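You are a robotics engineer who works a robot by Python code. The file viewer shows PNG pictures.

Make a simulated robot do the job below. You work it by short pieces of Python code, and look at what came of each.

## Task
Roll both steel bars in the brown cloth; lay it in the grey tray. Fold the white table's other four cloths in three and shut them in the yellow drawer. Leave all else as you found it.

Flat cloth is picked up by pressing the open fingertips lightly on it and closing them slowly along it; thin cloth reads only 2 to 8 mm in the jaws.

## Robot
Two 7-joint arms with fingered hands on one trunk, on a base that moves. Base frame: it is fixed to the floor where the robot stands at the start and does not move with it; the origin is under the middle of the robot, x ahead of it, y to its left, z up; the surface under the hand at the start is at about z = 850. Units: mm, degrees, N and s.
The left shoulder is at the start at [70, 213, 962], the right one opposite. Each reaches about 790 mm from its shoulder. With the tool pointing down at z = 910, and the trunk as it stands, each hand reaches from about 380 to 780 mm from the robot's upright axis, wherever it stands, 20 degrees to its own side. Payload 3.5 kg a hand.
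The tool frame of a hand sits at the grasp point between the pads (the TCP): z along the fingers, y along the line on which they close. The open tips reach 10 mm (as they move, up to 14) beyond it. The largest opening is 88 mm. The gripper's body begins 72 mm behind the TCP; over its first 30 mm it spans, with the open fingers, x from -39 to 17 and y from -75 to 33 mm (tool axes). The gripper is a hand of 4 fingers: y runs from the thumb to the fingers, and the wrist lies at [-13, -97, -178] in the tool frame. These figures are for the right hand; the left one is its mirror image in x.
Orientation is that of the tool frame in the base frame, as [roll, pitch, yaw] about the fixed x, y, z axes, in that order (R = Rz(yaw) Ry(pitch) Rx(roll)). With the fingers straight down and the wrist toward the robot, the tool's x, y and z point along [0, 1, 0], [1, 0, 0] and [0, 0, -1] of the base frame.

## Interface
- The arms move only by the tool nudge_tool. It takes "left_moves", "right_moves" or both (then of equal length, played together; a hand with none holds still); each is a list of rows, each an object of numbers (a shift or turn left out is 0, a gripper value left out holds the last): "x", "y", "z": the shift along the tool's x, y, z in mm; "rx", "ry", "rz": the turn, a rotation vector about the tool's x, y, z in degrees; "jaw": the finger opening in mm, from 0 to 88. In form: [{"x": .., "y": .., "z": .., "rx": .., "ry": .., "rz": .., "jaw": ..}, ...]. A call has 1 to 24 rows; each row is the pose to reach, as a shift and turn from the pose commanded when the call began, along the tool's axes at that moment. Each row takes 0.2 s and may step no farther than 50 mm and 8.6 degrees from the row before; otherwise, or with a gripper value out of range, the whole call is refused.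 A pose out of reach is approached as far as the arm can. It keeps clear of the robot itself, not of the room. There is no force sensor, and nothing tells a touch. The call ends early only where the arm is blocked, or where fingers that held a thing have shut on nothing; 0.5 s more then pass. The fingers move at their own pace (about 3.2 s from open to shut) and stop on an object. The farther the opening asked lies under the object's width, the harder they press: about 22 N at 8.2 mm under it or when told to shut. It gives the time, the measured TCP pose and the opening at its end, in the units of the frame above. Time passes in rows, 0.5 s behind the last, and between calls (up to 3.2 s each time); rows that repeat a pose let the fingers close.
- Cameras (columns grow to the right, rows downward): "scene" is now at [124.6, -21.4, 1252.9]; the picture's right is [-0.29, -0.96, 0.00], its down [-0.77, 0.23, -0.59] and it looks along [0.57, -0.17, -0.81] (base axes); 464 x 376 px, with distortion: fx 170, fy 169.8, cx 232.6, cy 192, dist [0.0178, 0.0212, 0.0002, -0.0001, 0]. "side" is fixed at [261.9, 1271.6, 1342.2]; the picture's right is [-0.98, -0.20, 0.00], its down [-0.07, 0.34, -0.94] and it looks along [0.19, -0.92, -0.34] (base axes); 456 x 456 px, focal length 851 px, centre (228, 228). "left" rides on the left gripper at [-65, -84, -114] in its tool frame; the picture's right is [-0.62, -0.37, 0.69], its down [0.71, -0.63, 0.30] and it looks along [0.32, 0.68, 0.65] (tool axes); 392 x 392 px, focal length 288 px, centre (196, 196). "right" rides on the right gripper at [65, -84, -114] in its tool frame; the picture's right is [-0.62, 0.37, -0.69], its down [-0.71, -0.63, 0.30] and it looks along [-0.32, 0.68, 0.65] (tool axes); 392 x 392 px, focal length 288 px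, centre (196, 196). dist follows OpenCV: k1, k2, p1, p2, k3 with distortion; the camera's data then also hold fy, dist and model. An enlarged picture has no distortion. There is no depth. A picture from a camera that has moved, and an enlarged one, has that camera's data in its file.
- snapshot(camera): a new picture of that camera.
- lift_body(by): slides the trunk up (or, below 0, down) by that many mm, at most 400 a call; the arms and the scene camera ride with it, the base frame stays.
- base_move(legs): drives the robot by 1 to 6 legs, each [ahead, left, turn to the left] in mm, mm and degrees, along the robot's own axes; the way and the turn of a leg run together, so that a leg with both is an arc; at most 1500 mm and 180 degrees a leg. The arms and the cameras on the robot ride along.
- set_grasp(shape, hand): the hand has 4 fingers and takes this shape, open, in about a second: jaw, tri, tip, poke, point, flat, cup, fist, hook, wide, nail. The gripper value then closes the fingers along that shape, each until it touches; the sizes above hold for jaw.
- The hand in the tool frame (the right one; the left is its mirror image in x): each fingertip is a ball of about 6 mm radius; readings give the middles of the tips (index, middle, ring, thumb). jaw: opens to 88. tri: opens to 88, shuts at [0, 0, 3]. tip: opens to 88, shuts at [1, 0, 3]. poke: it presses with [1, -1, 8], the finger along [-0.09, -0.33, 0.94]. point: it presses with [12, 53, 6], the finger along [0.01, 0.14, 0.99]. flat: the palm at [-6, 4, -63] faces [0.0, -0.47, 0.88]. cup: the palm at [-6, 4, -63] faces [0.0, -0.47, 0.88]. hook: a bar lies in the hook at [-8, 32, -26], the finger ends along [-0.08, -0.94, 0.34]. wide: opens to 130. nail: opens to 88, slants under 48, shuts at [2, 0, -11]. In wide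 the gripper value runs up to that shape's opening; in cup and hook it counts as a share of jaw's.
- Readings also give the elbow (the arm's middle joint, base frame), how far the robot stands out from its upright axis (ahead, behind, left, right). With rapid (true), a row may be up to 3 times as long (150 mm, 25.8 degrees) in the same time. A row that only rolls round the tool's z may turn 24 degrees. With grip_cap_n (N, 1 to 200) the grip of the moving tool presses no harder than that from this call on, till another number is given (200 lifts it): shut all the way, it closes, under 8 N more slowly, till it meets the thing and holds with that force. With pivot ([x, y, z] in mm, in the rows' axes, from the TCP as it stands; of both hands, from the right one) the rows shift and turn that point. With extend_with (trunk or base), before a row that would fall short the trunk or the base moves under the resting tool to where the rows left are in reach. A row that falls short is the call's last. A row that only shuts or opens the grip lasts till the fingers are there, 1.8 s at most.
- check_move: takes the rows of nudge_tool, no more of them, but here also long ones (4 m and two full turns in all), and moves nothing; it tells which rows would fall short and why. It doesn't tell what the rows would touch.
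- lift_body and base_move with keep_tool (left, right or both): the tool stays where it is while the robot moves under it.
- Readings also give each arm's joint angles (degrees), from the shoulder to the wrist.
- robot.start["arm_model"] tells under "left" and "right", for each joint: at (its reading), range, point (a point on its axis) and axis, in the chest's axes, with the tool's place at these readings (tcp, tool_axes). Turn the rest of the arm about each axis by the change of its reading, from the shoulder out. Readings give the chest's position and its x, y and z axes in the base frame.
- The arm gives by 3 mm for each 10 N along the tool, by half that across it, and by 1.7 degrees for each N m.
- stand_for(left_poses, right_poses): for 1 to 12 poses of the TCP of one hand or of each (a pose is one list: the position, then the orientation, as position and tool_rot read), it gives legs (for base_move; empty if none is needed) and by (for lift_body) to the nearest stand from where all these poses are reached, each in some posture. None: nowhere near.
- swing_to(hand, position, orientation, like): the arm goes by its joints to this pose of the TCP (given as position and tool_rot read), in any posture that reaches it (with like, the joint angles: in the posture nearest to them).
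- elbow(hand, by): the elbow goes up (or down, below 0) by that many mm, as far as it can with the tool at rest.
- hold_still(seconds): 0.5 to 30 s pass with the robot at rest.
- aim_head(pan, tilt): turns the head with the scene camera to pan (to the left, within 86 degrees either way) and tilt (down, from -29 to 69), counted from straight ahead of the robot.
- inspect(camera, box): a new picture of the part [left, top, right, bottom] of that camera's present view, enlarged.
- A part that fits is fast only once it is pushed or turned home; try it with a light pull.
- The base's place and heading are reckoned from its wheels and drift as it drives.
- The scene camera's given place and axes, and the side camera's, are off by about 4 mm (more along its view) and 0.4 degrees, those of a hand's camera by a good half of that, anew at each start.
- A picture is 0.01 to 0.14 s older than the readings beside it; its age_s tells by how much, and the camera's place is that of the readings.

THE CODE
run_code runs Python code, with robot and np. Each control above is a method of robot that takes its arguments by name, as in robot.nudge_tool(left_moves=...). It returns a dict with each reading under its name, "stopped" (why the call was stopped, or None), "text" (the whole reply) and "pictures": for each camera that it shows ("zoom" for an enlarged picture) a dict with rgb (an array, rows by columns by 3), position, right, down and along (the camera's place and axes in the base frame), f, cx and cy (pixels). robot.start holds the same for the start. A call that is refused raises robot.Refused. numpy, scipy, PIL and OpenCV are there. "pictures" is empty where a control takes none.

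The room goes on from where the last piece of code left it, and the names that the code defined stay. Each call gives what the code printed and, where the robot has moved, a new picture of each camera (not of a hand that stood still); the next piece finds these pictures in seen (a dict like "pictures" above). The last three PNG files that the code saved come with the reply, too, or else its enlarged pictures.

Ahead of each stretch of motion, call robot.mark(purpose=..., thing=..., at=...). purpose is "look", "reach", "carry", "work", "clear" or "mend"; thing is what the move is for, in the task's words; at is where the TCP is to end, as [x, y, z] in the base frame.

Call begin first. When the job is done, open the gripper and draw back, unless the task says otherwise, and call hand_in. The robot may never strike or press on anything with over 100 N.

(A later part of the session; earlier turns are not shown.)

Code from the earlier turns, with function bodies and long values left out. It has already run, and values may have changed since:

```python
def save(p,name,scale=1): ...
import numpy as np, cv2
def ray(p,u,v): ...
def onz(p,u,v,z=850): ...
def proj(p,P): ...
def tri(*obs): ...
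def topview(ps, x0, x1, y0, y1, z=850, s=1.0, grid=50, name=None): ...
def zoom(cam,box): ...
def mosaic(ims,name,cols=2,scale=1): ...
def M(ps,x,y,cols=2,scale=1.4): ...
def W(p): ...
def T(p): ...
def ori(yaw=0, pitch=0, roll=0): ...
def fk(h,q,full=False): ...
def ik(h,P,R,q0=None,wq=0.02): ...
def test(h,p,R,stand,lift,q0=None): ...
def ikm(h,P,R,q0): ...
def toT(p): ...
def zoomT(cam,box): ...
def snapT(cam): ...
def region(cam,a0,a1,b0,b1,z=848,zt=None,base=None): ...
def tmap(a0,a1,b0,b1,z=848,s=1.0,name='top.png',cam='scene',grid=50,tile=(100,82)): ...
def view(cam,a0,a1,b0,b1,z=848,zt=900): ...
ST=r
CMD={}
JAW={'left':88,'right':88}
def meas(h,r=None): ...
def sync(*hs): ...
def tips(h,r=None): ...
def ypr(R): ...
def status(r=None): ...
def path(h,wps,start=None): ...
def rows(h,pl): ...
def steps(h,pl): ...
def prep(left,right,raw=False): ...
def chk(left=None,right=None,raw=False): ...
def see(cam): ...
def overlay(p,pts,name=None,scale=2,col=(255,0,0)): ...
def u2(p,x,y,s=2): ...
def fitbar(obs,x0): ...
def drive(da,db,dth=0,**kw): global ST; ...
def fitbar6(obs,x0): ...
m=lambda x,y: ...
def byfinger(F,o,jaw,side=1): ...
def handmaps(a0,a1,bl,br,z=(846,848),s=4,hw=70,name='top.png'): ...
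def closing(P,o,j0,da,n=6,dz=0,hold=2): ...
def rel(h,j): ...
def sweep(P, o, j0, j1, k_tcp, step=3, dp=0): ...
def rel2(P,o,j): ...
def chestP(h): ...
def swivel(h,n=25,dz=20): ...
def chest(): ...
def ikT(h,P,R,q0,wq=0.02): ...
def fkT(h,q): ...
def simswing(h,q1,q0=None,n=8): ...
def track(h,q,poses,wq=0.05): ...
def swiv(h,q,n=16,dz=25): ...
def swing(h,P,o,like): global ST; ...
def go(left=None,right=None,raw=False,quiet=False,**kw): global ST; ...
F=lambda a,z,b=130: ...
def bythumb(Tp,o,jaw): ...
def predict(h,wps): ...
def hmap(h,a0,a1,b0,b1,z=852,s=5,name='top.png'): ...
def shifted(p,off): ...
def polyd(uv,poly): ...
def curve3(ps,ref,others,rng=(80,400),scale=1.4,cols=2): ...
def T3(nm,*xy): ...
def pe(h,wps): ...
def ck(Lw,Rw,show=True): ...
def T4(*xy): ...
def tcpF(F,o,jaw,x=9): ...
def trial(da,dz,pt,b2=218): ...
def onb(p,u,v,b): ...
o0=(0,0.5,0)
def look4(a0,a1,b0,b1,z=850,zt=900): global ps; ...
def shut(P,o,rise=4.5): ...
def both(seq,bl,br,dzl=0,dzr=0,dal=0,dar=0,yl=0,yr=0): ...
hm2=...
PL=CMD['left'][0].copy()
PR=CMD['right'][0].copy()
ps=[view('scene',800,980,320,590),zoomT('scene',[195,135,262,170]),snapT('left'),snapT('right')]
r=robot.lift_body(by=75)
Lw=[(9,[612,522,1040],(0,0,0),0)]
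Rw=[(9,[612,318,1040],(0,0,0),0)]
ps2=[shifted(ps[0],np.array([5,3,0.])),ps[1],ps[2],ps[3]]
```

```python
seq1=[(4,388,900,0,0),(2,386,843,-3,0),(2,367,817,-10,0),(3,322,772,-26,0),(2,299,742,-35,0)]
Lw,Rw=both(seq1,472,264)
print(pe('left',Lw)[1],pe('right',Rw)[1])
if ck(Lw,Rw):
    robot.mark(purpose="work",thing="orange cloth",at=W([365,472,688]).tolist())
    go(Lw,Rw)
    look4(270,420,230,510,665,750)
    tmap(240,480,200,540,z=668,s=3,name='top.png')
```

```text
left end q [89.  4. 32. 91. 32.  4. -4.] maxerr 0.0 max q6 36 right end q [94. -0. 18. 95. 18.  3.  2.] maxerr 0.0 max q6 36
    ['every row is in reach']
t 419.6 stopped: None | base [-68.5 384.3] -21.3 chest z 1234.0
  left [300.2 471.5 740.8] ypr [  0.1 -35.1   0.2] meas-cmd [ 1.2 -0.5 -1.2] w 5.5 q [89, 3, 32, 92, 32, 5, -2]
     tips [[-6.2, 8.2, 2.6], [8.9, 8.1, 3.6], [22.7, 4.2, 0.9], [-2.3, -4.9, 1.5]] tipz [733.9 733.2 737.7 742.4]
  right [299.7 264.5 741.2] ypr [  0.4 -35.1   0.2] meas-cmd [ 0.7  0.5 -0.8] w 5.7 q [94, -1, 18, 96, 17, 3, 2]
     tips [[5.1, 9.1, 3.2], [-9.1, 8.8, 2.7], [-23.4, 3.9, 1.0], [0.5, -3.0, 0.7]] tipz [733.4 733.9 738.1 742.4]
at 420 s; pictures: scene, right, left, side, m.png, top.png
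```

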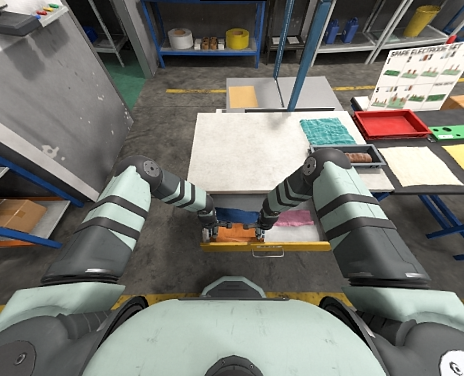

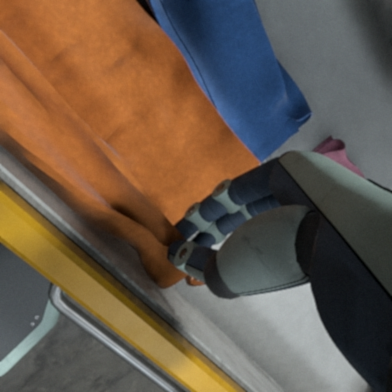

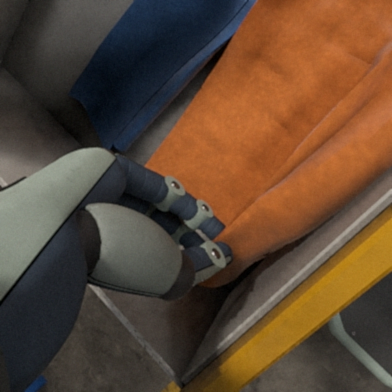

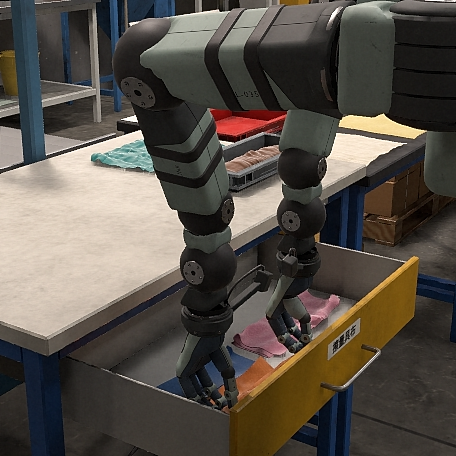

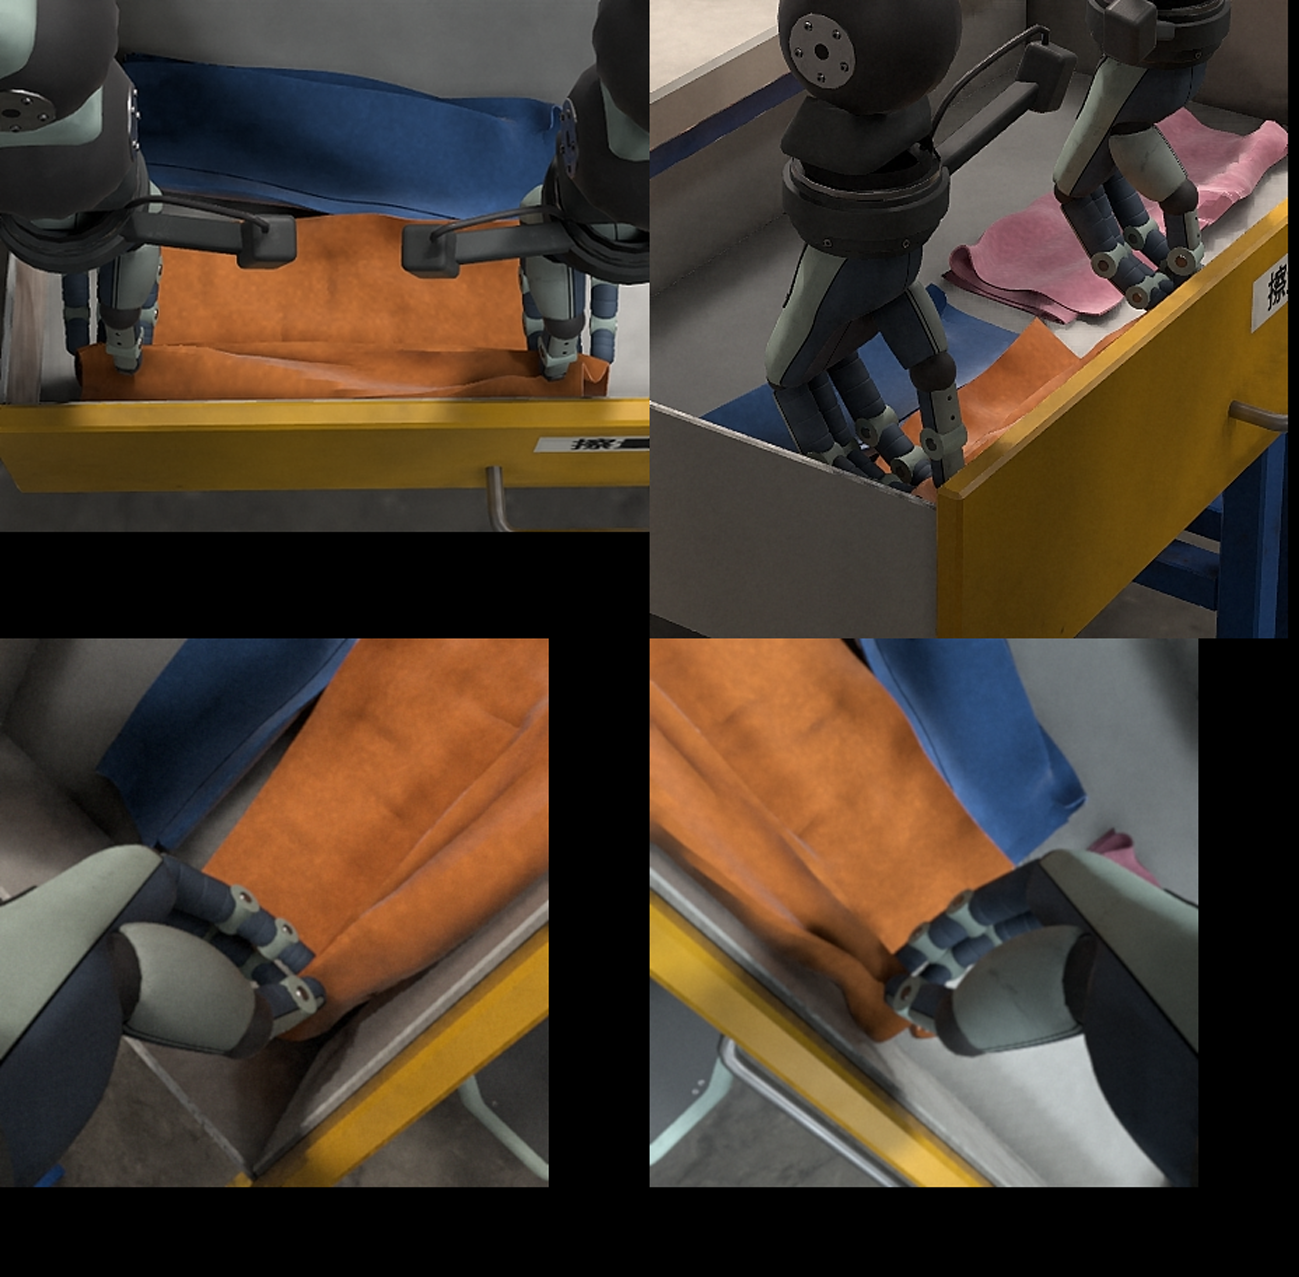

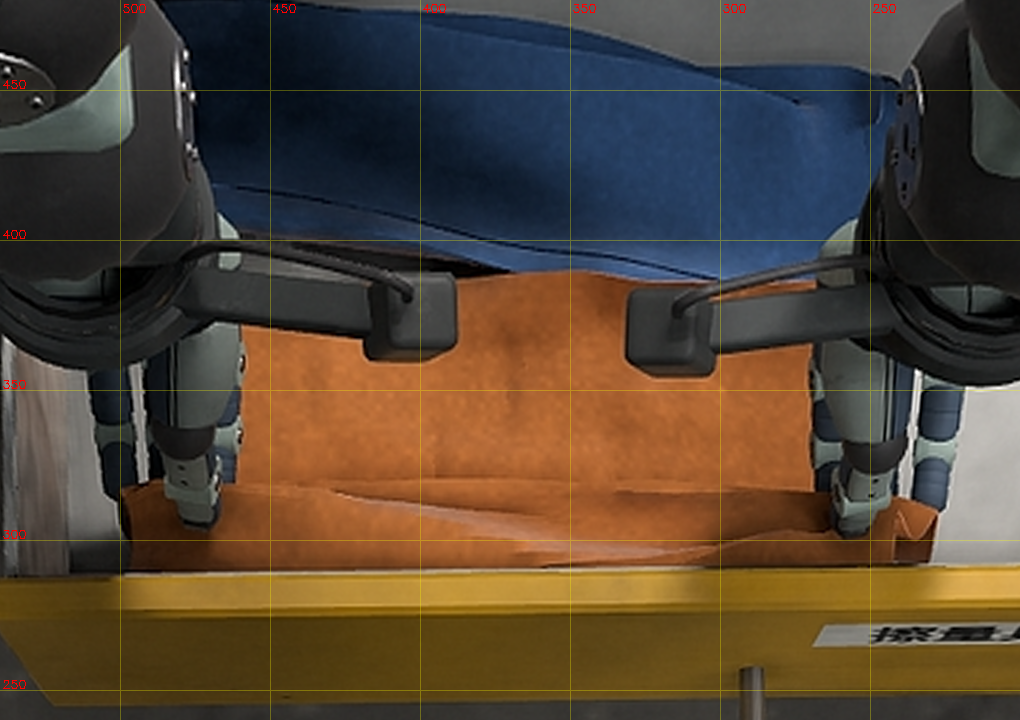

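```python
Lw=[(2,[323,472,738],(0,-28,0),0),(2,[347,472,725],(0,-19,0),0),(2,[364,472,706],(0,-12,0),0),(2,[372,472,689],(0,-8,0),0)]
Rw=[(2,[323,264,739],(0,-28,0),0),(2,[347,264,727],(0,-19,0),0),(2,[364,264,711],(0,-12,0),0),(2,[372,264,698],(0,-8,0),0)]
go(Lw,Rw)
look4(270,420,230,510,665,720)
tmap(240,480,200,540,z=676,s=3,name='top.png')
```

```text
t 422.2 stopped: None | base [-68.5 384.3] -21.3 chest z 1234.0
  left [374.1 471.6 688.9] ypr [-0.1 -7.9 -0.2] meas-cmd [ 2.1 -0.4 -0.1] w 5.2 q [79, -1, 26, 83, 24, 33, -3]
     tips [[-4.8, 8.9, 3.0], [8.2, 8.1, 2.4], [22.7, 4.2, 0.9], [-0.7, -5.5, 1.3]] tipz [684.7 685.4 687.4 688.4]
  right [372.7 264.9 696.9] ypr [ 0.3 -8.1  0.1] meas-cmd [ 0.7  0.9 -1.1] w 5.7 q [84, -4, 14, 88, 16, 33, 4]
     tips [[3.8, 9.9, 3.3], [-9.1, 8.8, 2.7], [-23.4, 3.9, 1.0], [0.5, -3.0, 0.7]] tipz [692.2 693.  695.3 696.6]
at 422 s; pictures: scene, right, left, side, m.png, top.png
```

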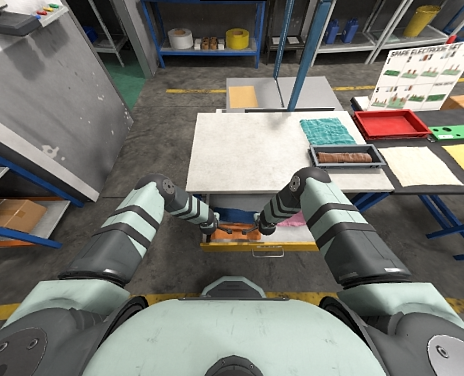

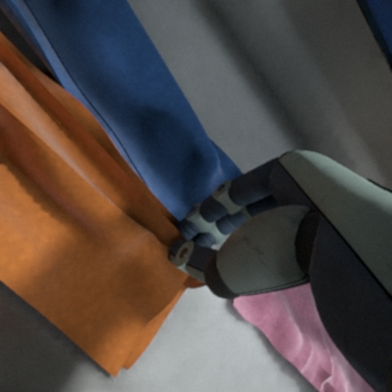

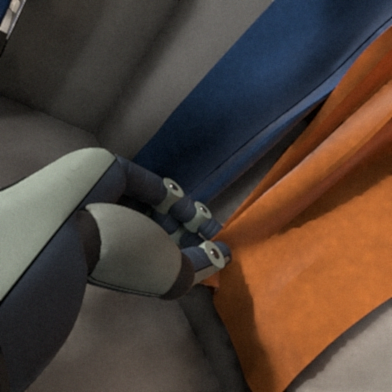

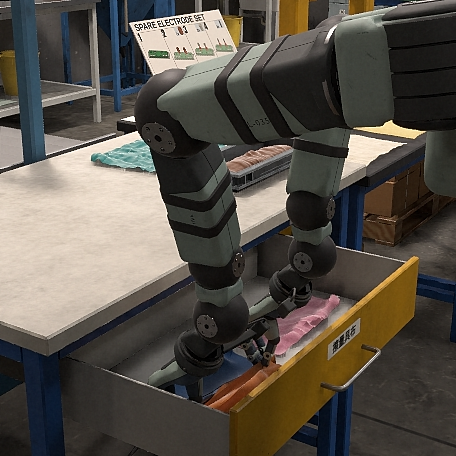

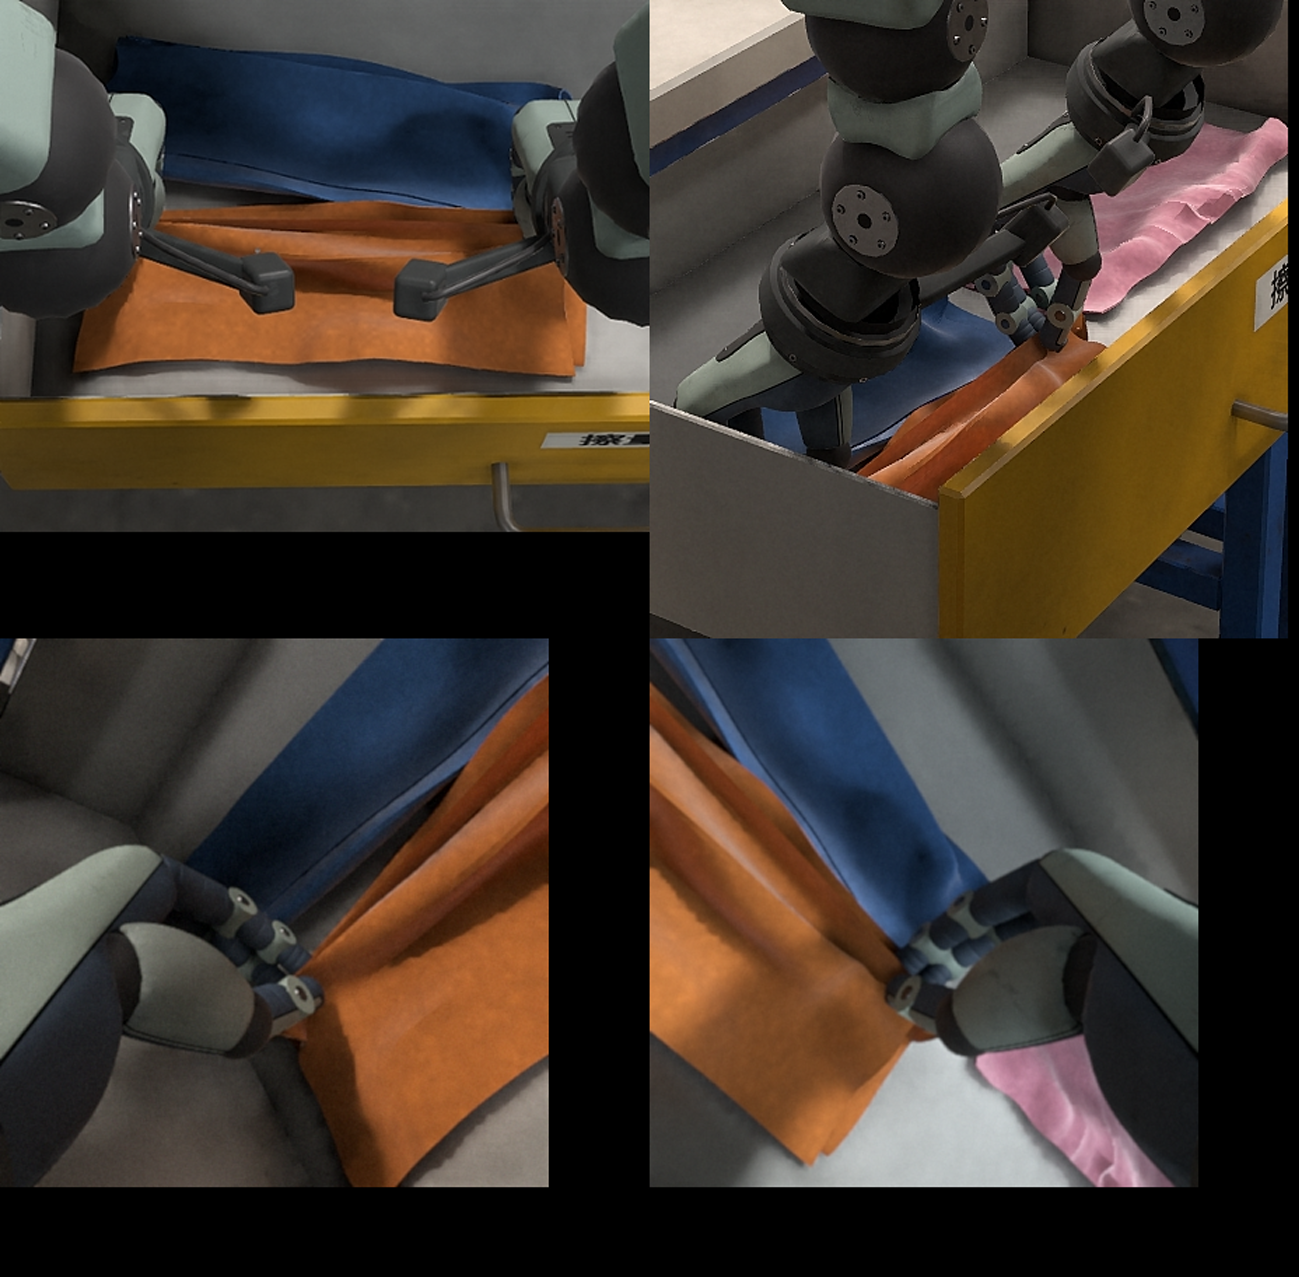

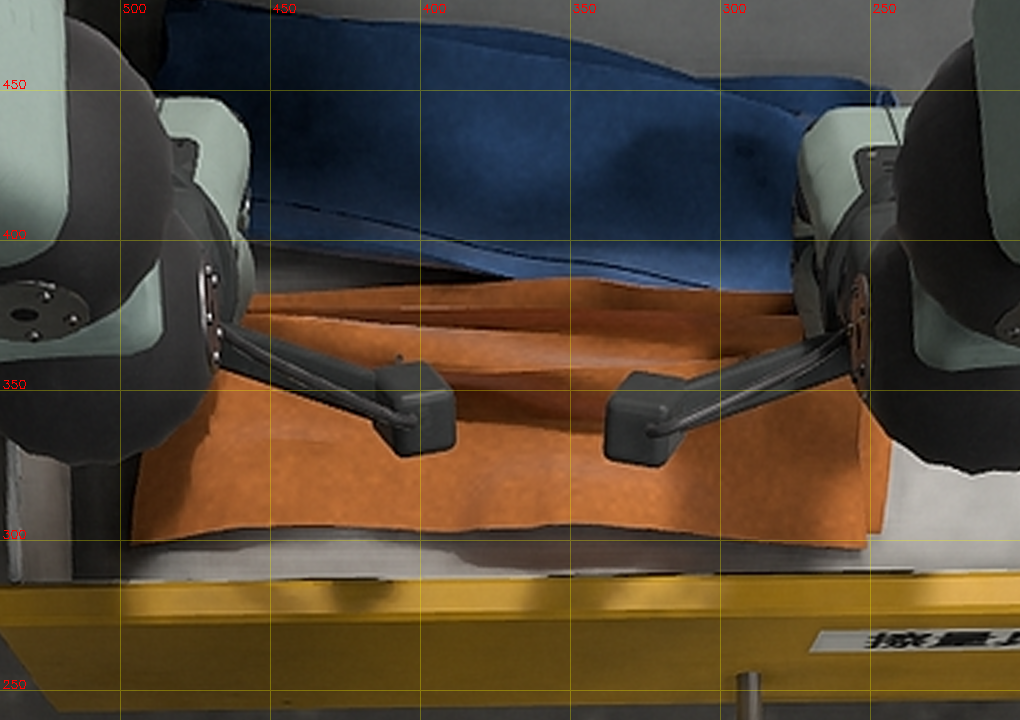

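```python
print(CMD, JAW)
status()
```

```text
{'left': (array([372., 472., 689.]), array([[-1.65666092e-16,  9.90268069e-01, -1.39173101e-01],
       [ 1.00000000e+00,  1.67400815e-16,  0.00000000e+00],
       [ 2.77555756e-17, -1.39173101e-01, -9.90268069e-01]])), 'right': (array([372., 264., 698.]), array([[-1.65666092e-16,  9.90268069e-01, -1.39173101e-01],
       [ 1.00000000e+00,  1.67400815e-16,  0.00000000e+00],
       [ 2.77555756e-17, -1.39173101e-01, -9.90268069e-01]]))} {'left': 0.0, 'right': 0.0}
t 422.2 stopped: None | base [-68.5 384.3] -21.3 chest z 1234.0
  left [374.1 471.6 688.9] ypr [-0.1 -7.9 -0.2] meas-cmd [ 2.1 -0.4 -0.1] w 5.2 q [79, -1, 26, 83, 24, 33, -3]
     tips [[-4.8, 8.9, 3.0], [8.2, 8.1, 2.4], [22.7, 4.2, 0.9], [-0.7, -5.5, 1.3]] tipz [684.7 685.4 687.4 688.4]
  right [372.7 264.9 696.9] ypr [ 0.3 -8.1  0.1] meas-cmd [ 0.7  0.9 -1.1] w 5.7 q [84, -4, 14, 88, 16, 33, 4]
     tips [[3.8, 9.9, 3.3], [-9.1, 8.8, 2.7], [-23.4, 3.9, 1.0], [0.5, -3.0, 0.7]] tipz [692.2 693.  695.3 696.6]
at 422 s; pictures: none, as the robot has not moved
```

```python
look4(250,520,200,540,z=665,zt=780)
```

```text
at 422 s; pictures: m.png
```

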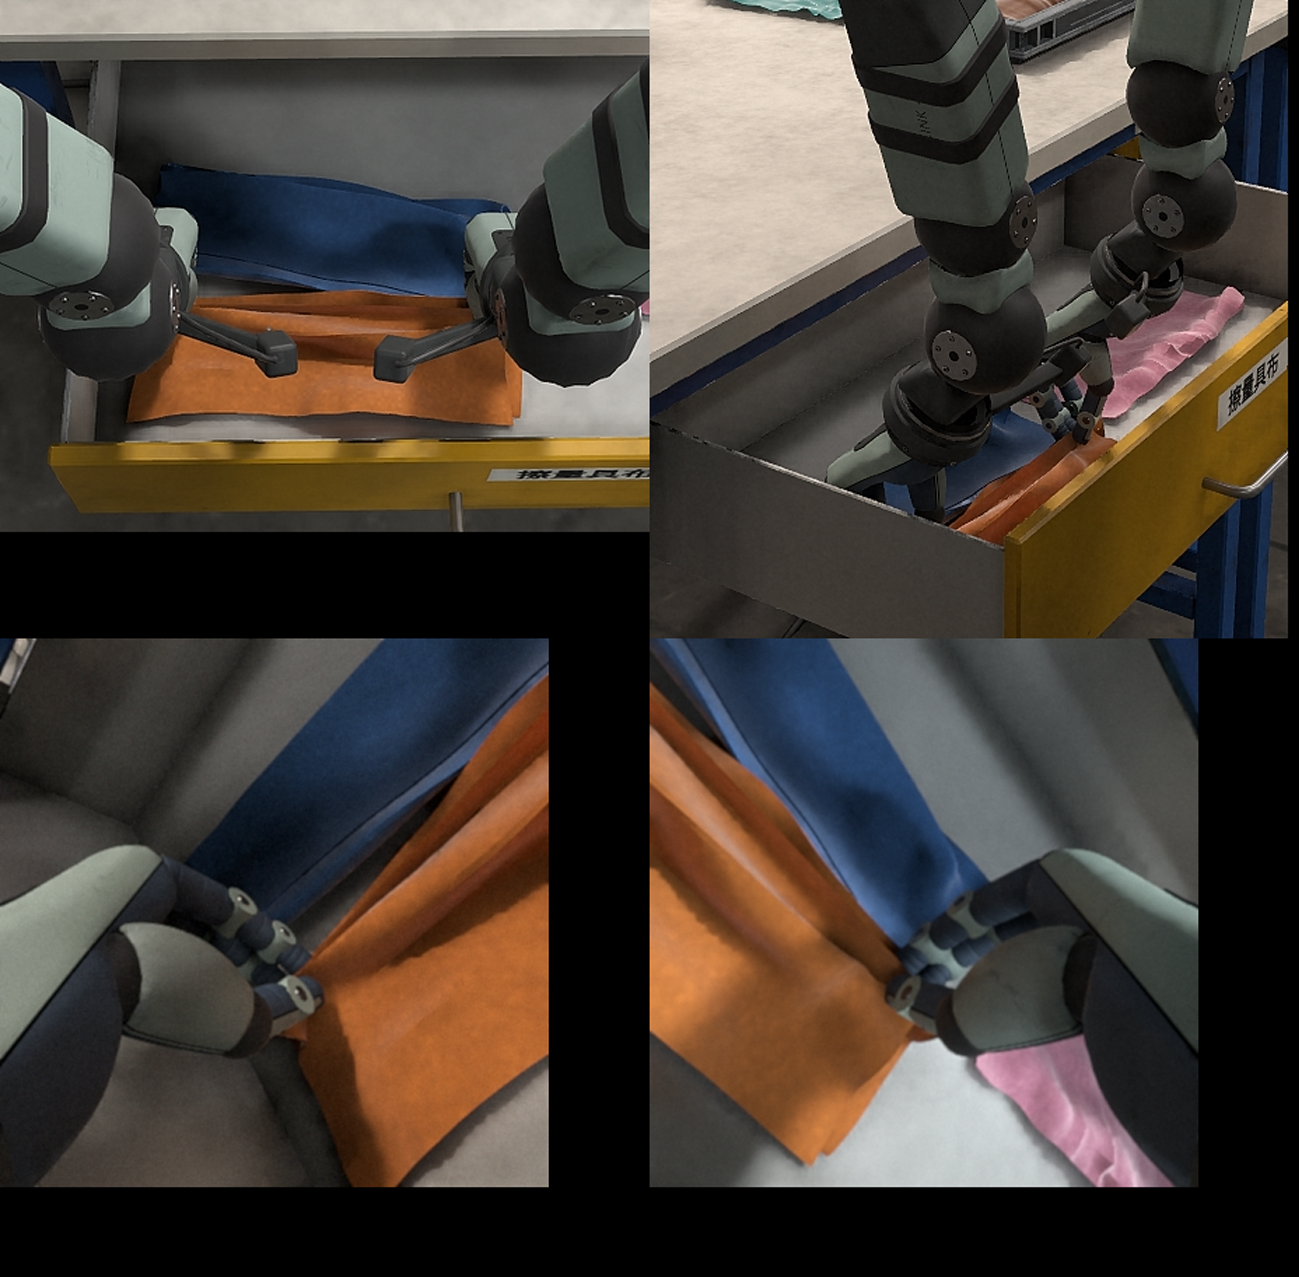

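```python
JAW['left']=5.0; JAW['right']=5.0
Lw=[(4,[381,472,690],(0,-3,0),(24,)),(2,[388,472,692],(0,0,0),24),(2,[386,472,716],(0,2,0),24),(4,[385,472,800],(0,2,0),30)]
Rw=[(4,[381,264,699],(0,-3,0),(24,)),(2,[388,264,701],(0,0,0),24),(2,[386,264,725],(0,2,0),24),(4,[385,264,800],(0,2,0),30)]
if ck(Lw,Rw):
    print(pe('left',Lw)[1]); print(pe('right',Rw)[1])
    robot.mark(purpose='clear',thing='orange cloth',at=W([385,472,800]).tolist())
    go(Lw,Rw)
    look4(250,520,200,540,z=665,zt=780)
```

```text
['every row is in reach']
left end q [ 95.   3.  32. 105.  37.  47.   7.] maxerr 0.0 max q6 47
right end q [100.  -2.  19. 108.  26.  46.  11.] maxerr 0.0 max q6 47
t 425.8 stopped: None | base [-68.5 384.3] -21.3 chest z 1232.0
  left [388.  472.6 798.8] ypr [-0.2  2.  -0. ] meas-cmd [ 3.   0.6 -1.2] w 28.6 q [94, 4, 34, 105, 38, 47, 6]
     tips [[-4.7, 21.2, 2.7], [8.7, 20.6, 3.5], [23.3, 21.3, 0.7], [-0.2, -21.6, 2.4]] tipz [796.8 796.  798.8 795.6]
  right [388.1 265.  799.2] ypr [-0.2  1.7 -0. ] meas-cmd [ 3.1  1.  -0.8] w 30.2 q [100, -1, 20, 108, 27, 46, 10]
     tips [[5.1, 21.4, 2.8], [-9.1, 20.8, 3.1], [-24.3, 20.5, 0.0], [0.5, -21.0, 2.3]] tipz [797.  796.7 799.8 796.3]
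at 426 s; pictures: scene, right, left, side, m.png
```

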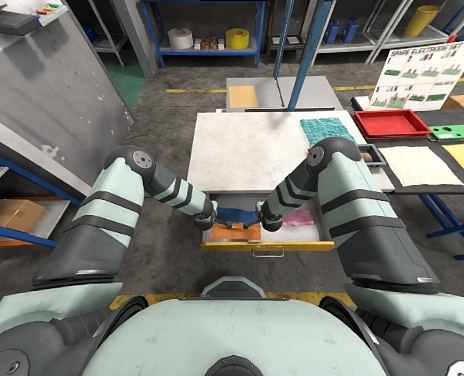

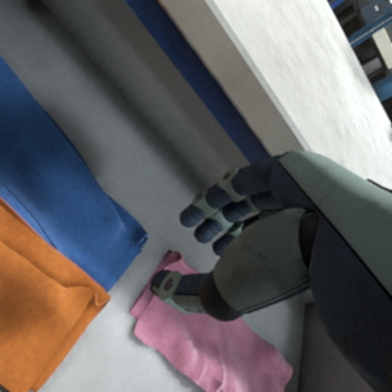

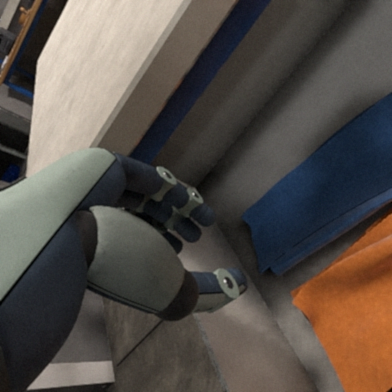

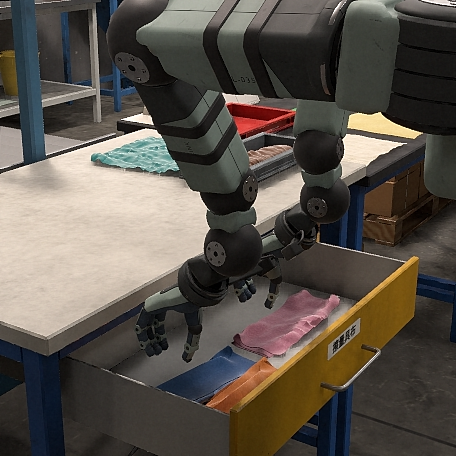

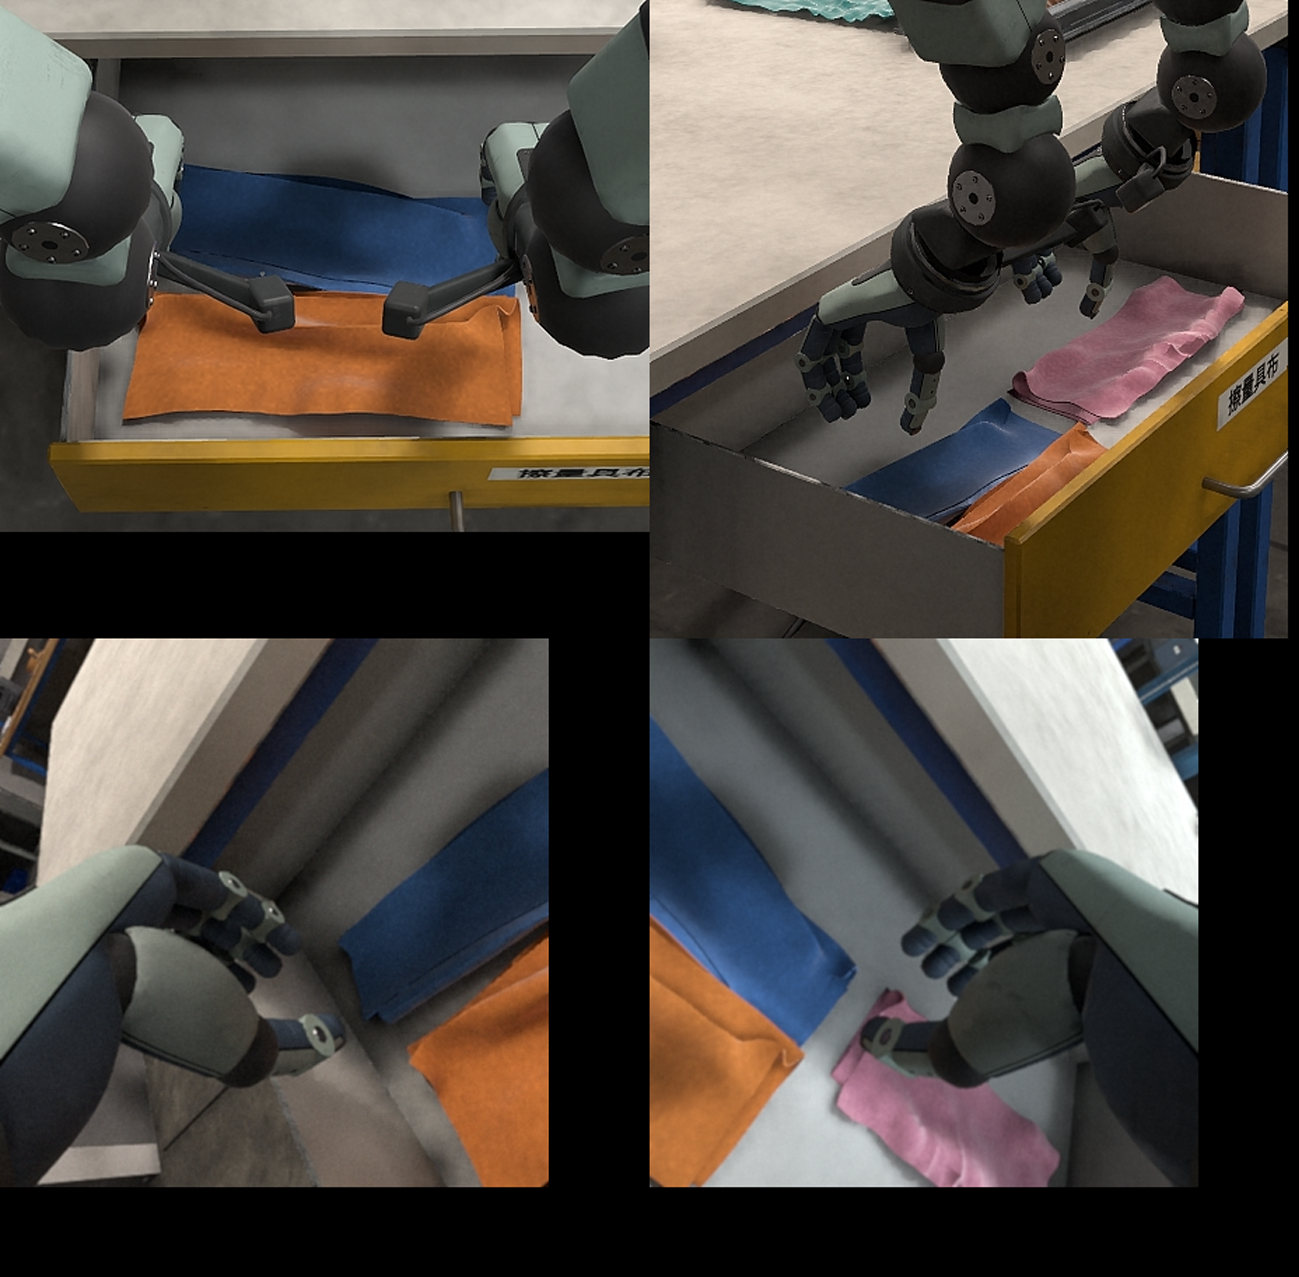

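```python
print(ST['text'])
ps_=tmap(230,620,-100,560,z=672,s=1.6,name='top.png')
```

```text
time_s: 425.8
left_position: [534.5, 297.0, 798.8]
left_tool_rot: [178.0, 0.0, 68.3]
left_grip_width: 28.6
left_shape: jaw
left_fingertips: [[-4.7, 21.2, 2.7], [8.7, 20.6, 3.5], [23.3, 21.3, 0.7], [-0.2, -21.6, 2.4]]
left_joint angles: [94.5, 4.4, 33.6, 105.3, 37.8, 47.2, 5.6]
left_elbow: [498.9, 452.8, 1232.1]
right_position: [458.3, 103.9, 799.2]
right_tool_rot: [178.3, 0.0, 68.3]
right_grip_width: 30.2
right_shape: jaw
right_fingertips: [[5.1, 21.4, 2.8], [-9.1, 20.8, 3.1], [-24.3, 20.5, 0.0], [0.5, -21.0, 2.3]]
right_joint angles: [100.0, -0.7, 20.4, 108.4, 26.7, 45.7, 10.5]
right_elbow: [345.0, 64.1, 1257.0]
left joints allow a turn about the tool's z of: [240.0, -70.0]
right joints allow a turn about the tool's z of: [70.0, -230.0]
trunk travel left (down, up): [-797.0, 43.0]
robot x, y, heading: [77.4, 382.6, -21.3]
stands out: [510.0, 260.0, 280.0, 270.0]
chest position: [81.5, 380.5, 1232.0]
chest axes: [[0.9312, -0.3644, -0.0035], [0.3644, 0.9312, 0.0], [0.0033, -0.0012, 1.0]]
head pan, tilt: [0.0, 58.1]
at 426 s; pictures: top.png
```

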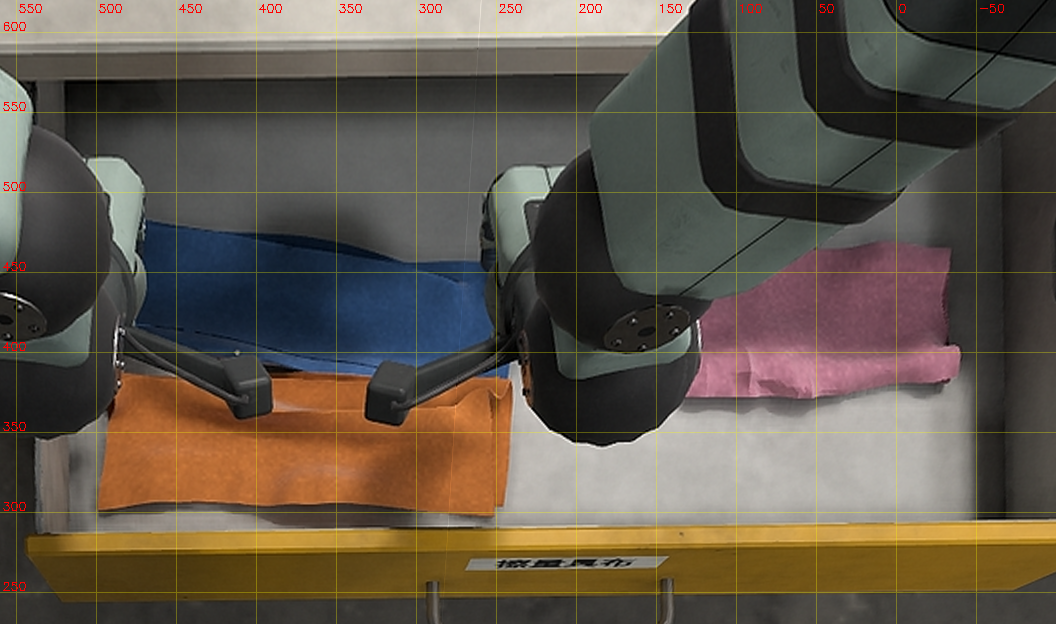

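```python
for ax in (110,130,150):
    a=-68.5+838-ax
    Lw=[(6,[400,476,930],(0,5,0),40),(8,[a-60,478,980],(0,5,0),54),(6,[a,478,855],(0,0.5,0),54)]
    Rw=[(6,[400,280,930],(0,5,0),40),(8,[a-60,290,980],(0,5,0),54),(6,[a,290,855],(0,0.5,0),54)]
    print(ax,a); ck(Lw,Rw); print(pe('left',Lw)[1]); print(pe('right',Rw)[1])
```

```text
110 659.5
    ['left hand would fall short: row 20 (row 20: the arm is stretched; short by 29.0 mm and 1.0 degrees; the last pose is in reach with the trunk moved by -50.0 mm; with extend_with the robot looks for a p', 'right hand would fall short: row 20 (row 20: the arm is stretched; short by 28.0 mm and 1.0 degrees; the last pose is in reach with the trunk moved by -50.0 mm; with extend_with the robot looks for a ']
left end q [ 76. -12. -12.  11.   2. -27.  15.] maxerr 9.0 max q6 47
right end q [ 76. -11. -12.  11.   2. -27.  16.] maxerr 8.0 max q6 46
130 639.5
    ['every row is in reach']
left end q [ 81.  -9.  27.  21.  25. -15. -22.] maxerr 0.2 max q6 47
right end q [ 83.  -9.  17.  27.  19. -16. -11.] maxerr 0.1 max q6 46
150 619.5
    ['every row is in reach']
left end q [ 88.  -3.  34.  41.  27.  -3. -24.] maxerr 0.0 max q6 47
right end q [ 90.  -6.  21.  44.  20.  -6. -11.] maxerr 0.0 max q6 46
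at 426 s; pictures: scene, side
```

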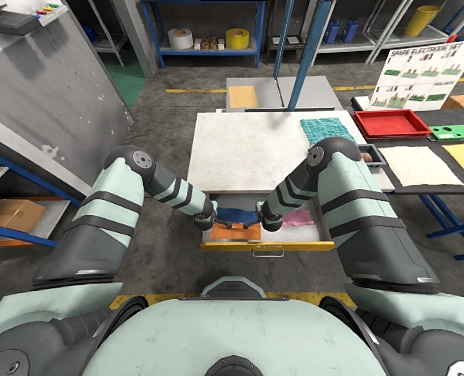

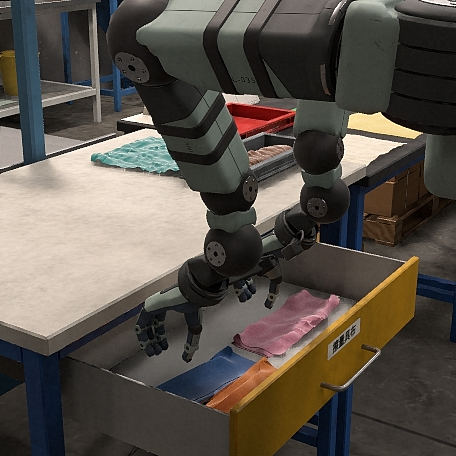

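```python
Lw=[(5,[398,476,925],(0,3,0),40),(8,[590,478,1035],(0,3,0),54)]
Rw=[(5,[398,278,925],(0,3,0),40),(8,[590,290,1035],(0,3,0),54)]
if ck(Lw,Rw):
    print(pe('left',Lw)[1]); print(pe('right',Rw)[1])
    robot.mark(purpose='reach',thing='teal cloth',at=W([793,-68,960]).tolist())
    go(Lw,Rw,grip_cap_n=200)
    drive(135+68.5,-162-384.3,-0.25)
    r=robot.lift_body(by=-75); ST.update(r); sync('left','right'); status()
    ps_=tmap(700,1060,-360,20,z=852,s=2.2,name='top.png')
    hm2(720,960,-50,-280,name='h.png',s=3,hw=100)
```

```text
['every row is in reach']
left end q [118.   7.  42.  74.  40.   0. -18.] maxerr 0.0 max q6 46
right end q [123.   1.  28.  77.  28.  -5.  -7.] maxerr 0.0 max q6 45
t 429.6 stopped: None | base [-68.5 384.3] -21.3 chest z 1234.0
  left [ 594.2  478.3 1032.2] ypr [ 0.1  2.9 -0.1] meas-cmd [ 4.2  0.3 -2.8] w 52.3 q [117, 8, 43, 74, 40, 1, -18]
     tips [[-4.5, 32.5, 2.9], [8.8, 32.5, 2.7], [22.8, 32.9, 0.2], [0.8, -33.7, 2.3]] tipz [1031.  1031.1 1033.6 1028.2]
  right [ 594.2  290.8 1033.2] ypr [ 0.3  3.  -0. ] meas-cmd [ 4.2  0.8 -1.8] w 51.7 q [123, 1, 27, 76, 27, -4, -7]
     tips [[4.8, 33.1, 3.5], [-9.7, 33.9, 2.8], [-22.4, 33.4, -0.4], [-1.1, -32.5, 3.0]] tipz [1031.4 1032.2 1035.3 1028.5]
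t 433.4 stopped: None | base [ 128.7 -145.8] -21.3 chest z 1234.2
  left [ 793.4  -51.9 1032.4] ypr [ 0.3  2.9 -0.1] meas-cmd [0. 0. 0.] w 52.3 q [117, 8, 43, 74, 40, 1, -18]
     tips [[-4.5, 32.5, 2.9], [8.8, 32.5, 2.7], [22.8, 32.9, 0.2], [0.8, -33.7, 2.3]] tipz [1031.2 1031.3 1033.8 1028.4]
  right [ 793.7 -239.6 1032.7] ypr [0.3 2.9 0. ] meas-cmd [0. 0. 0.] w 51.7 q [123, 1, 27, 76, 27, -4, -7]
     tips [[4.8, 33.1, 3.5], [-9.7, 33.9, 2.8], [-22.4, 33.4, -0.4], [-1.1, -32.5, 3.0]] tipz [1030.9 1031.6 1034.8 1028.1]
t 434.9 stopped: None | base [ 128.6 -146. ] -21.3 chest z 1159.8
  left [793.2 -51.4 958.4] ypr [ 0.3  2.9 -0.1] meas-cmd [0. 0. 0.] w 52.3 q [117, 8, 43, 74, 40, 1, -19]
     tips [[-4.5, 32.5, 2.9], [8.8, 32.5, 2.7], [22.8, 32.9, 0.2], [0.8, -33.7, 2.3]] tipz [957.2 957.3 959.8 954.4]
  right [ 793.8 -238.9  959. ] ypr [ 0.3  3.  -0. ] meas-cmd [0. 0. 0.] w 51.7 q [122, 1, 28, 76, 27, -4, -7]
     tips [[4.8, 33.1, 3.5], [-9.7, 33.9, 2.8], [-22.4, 33.4, -0.4], [-1.1, -32.5, 3.0]] tipz [957.2 958.  961.1 954.3]
at 435 s; pictures: scene, right, left, side, top.png, h.png
```

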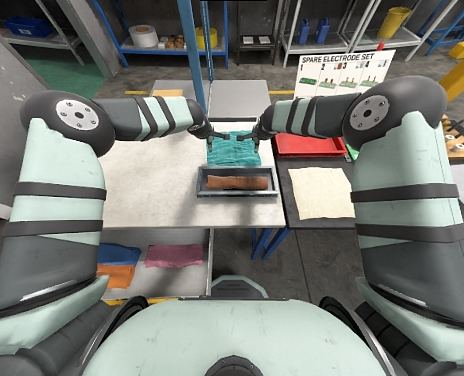

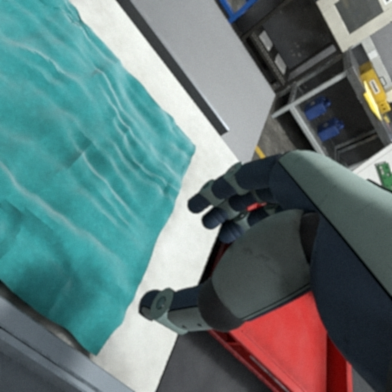

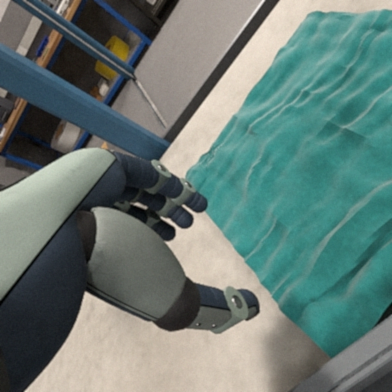

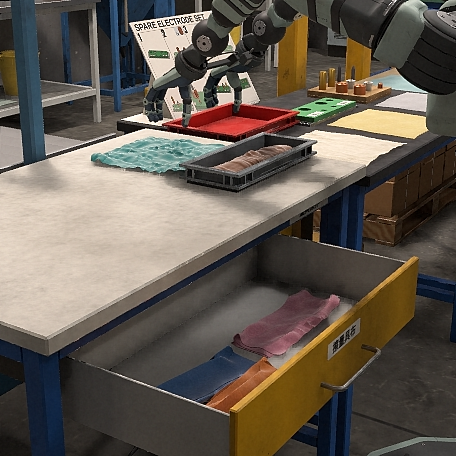

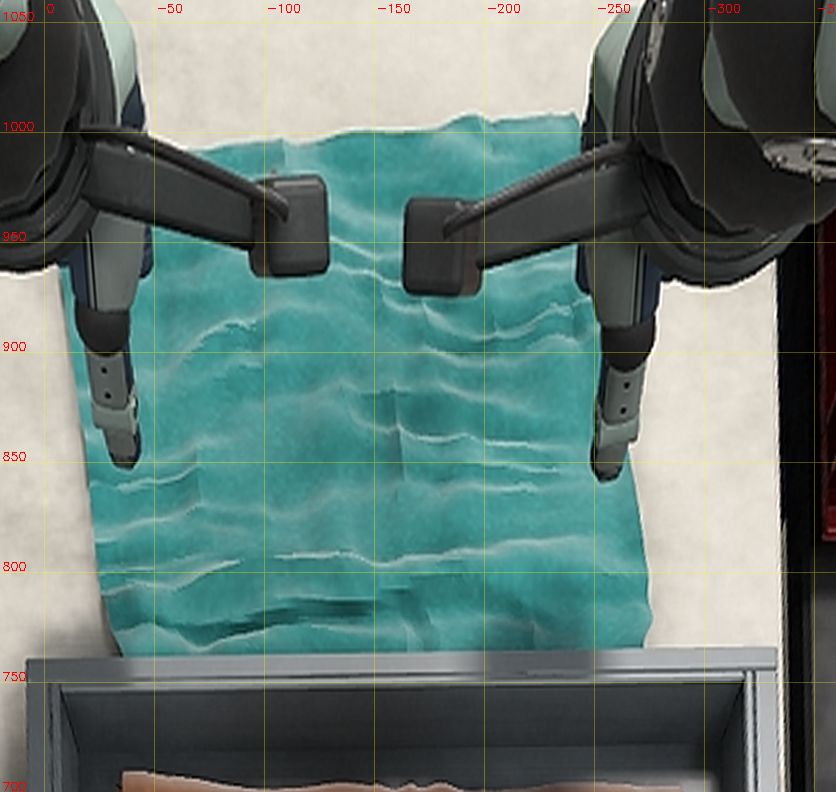

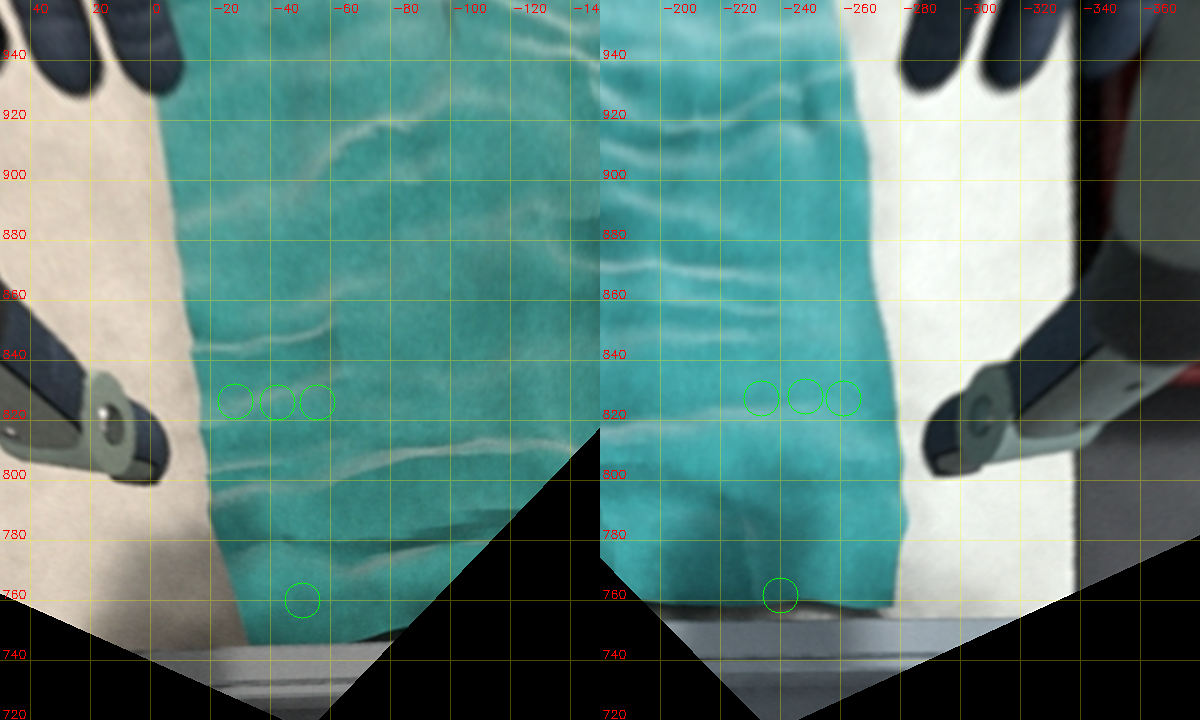

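```python
oT=(4.5,0.5,0)
PL=np.array([826,-49,855.5]); PR=np.array([841,-240,856.3])
Lw=[(3,[822,-49,905],(4,1,0),54),(3,PL+[0,0,16],oT,54)]
Rw=[(3,[834,-240,905],(4,1,0),54),(3,PR+[0,0,16],oT,54)]
if ck(Lw,Rw):
    print(pe('left',Lw)[1]); print(pe('right',Rw)[1])
    robot.mark(purpose='reach',thing='teal cloth',at=W(PL).tolist())
    go(Lw,Rw)
    hm2(740,940,-50,-245,name='h.png',s=3,hw=90)
    look4(720,1020,-320,20)
```

```text
['every row is in reach']
left end q [100.  -1.  39.  49.  37.  -5. -20.] maxerr 0.0 max q6 -1
right end q [101.  -4.  22.  47.  20. -14. -15.] maxerr 0.0 max q6 -8
t 437.2 stopped: None | base [ 128.6 -146. ] -21.3 chest z 1159.8
  left [825.9 -48.9 871.7] ypr [4.6 0.7 0. ] meas-cmd [-0.1  0.1  0.2] w 52.3 q [101, 0, 38, 52, 36, -4, -19]
     tips [[-4.5, 32.5, 2.9], [8.8, 32.5, 2.7], [22.8, 32.9, 0.2], [0.8, -33.7, 2.3]] tipz [869.2 869.4 871.9 869. ]
  right [ 840.2 -240.   871.9] ypr [ 4.3  0.6 -0.1] meas-cmd [-0.8  0.  -0.4] w 51.7 q [103, -4, 22, 50, 20, -13, -14]
     tips [[4.8, 33.1, 3.5], [-9.7, 33.9, 2.8], [-22.4, 33.4, -0.4], [-1.1, -32.5, 3.0]] tipz [868.7 869.5 872.7 868.6]
at 437 s; pictures: scene, right, left, side, h.png, m.png
```

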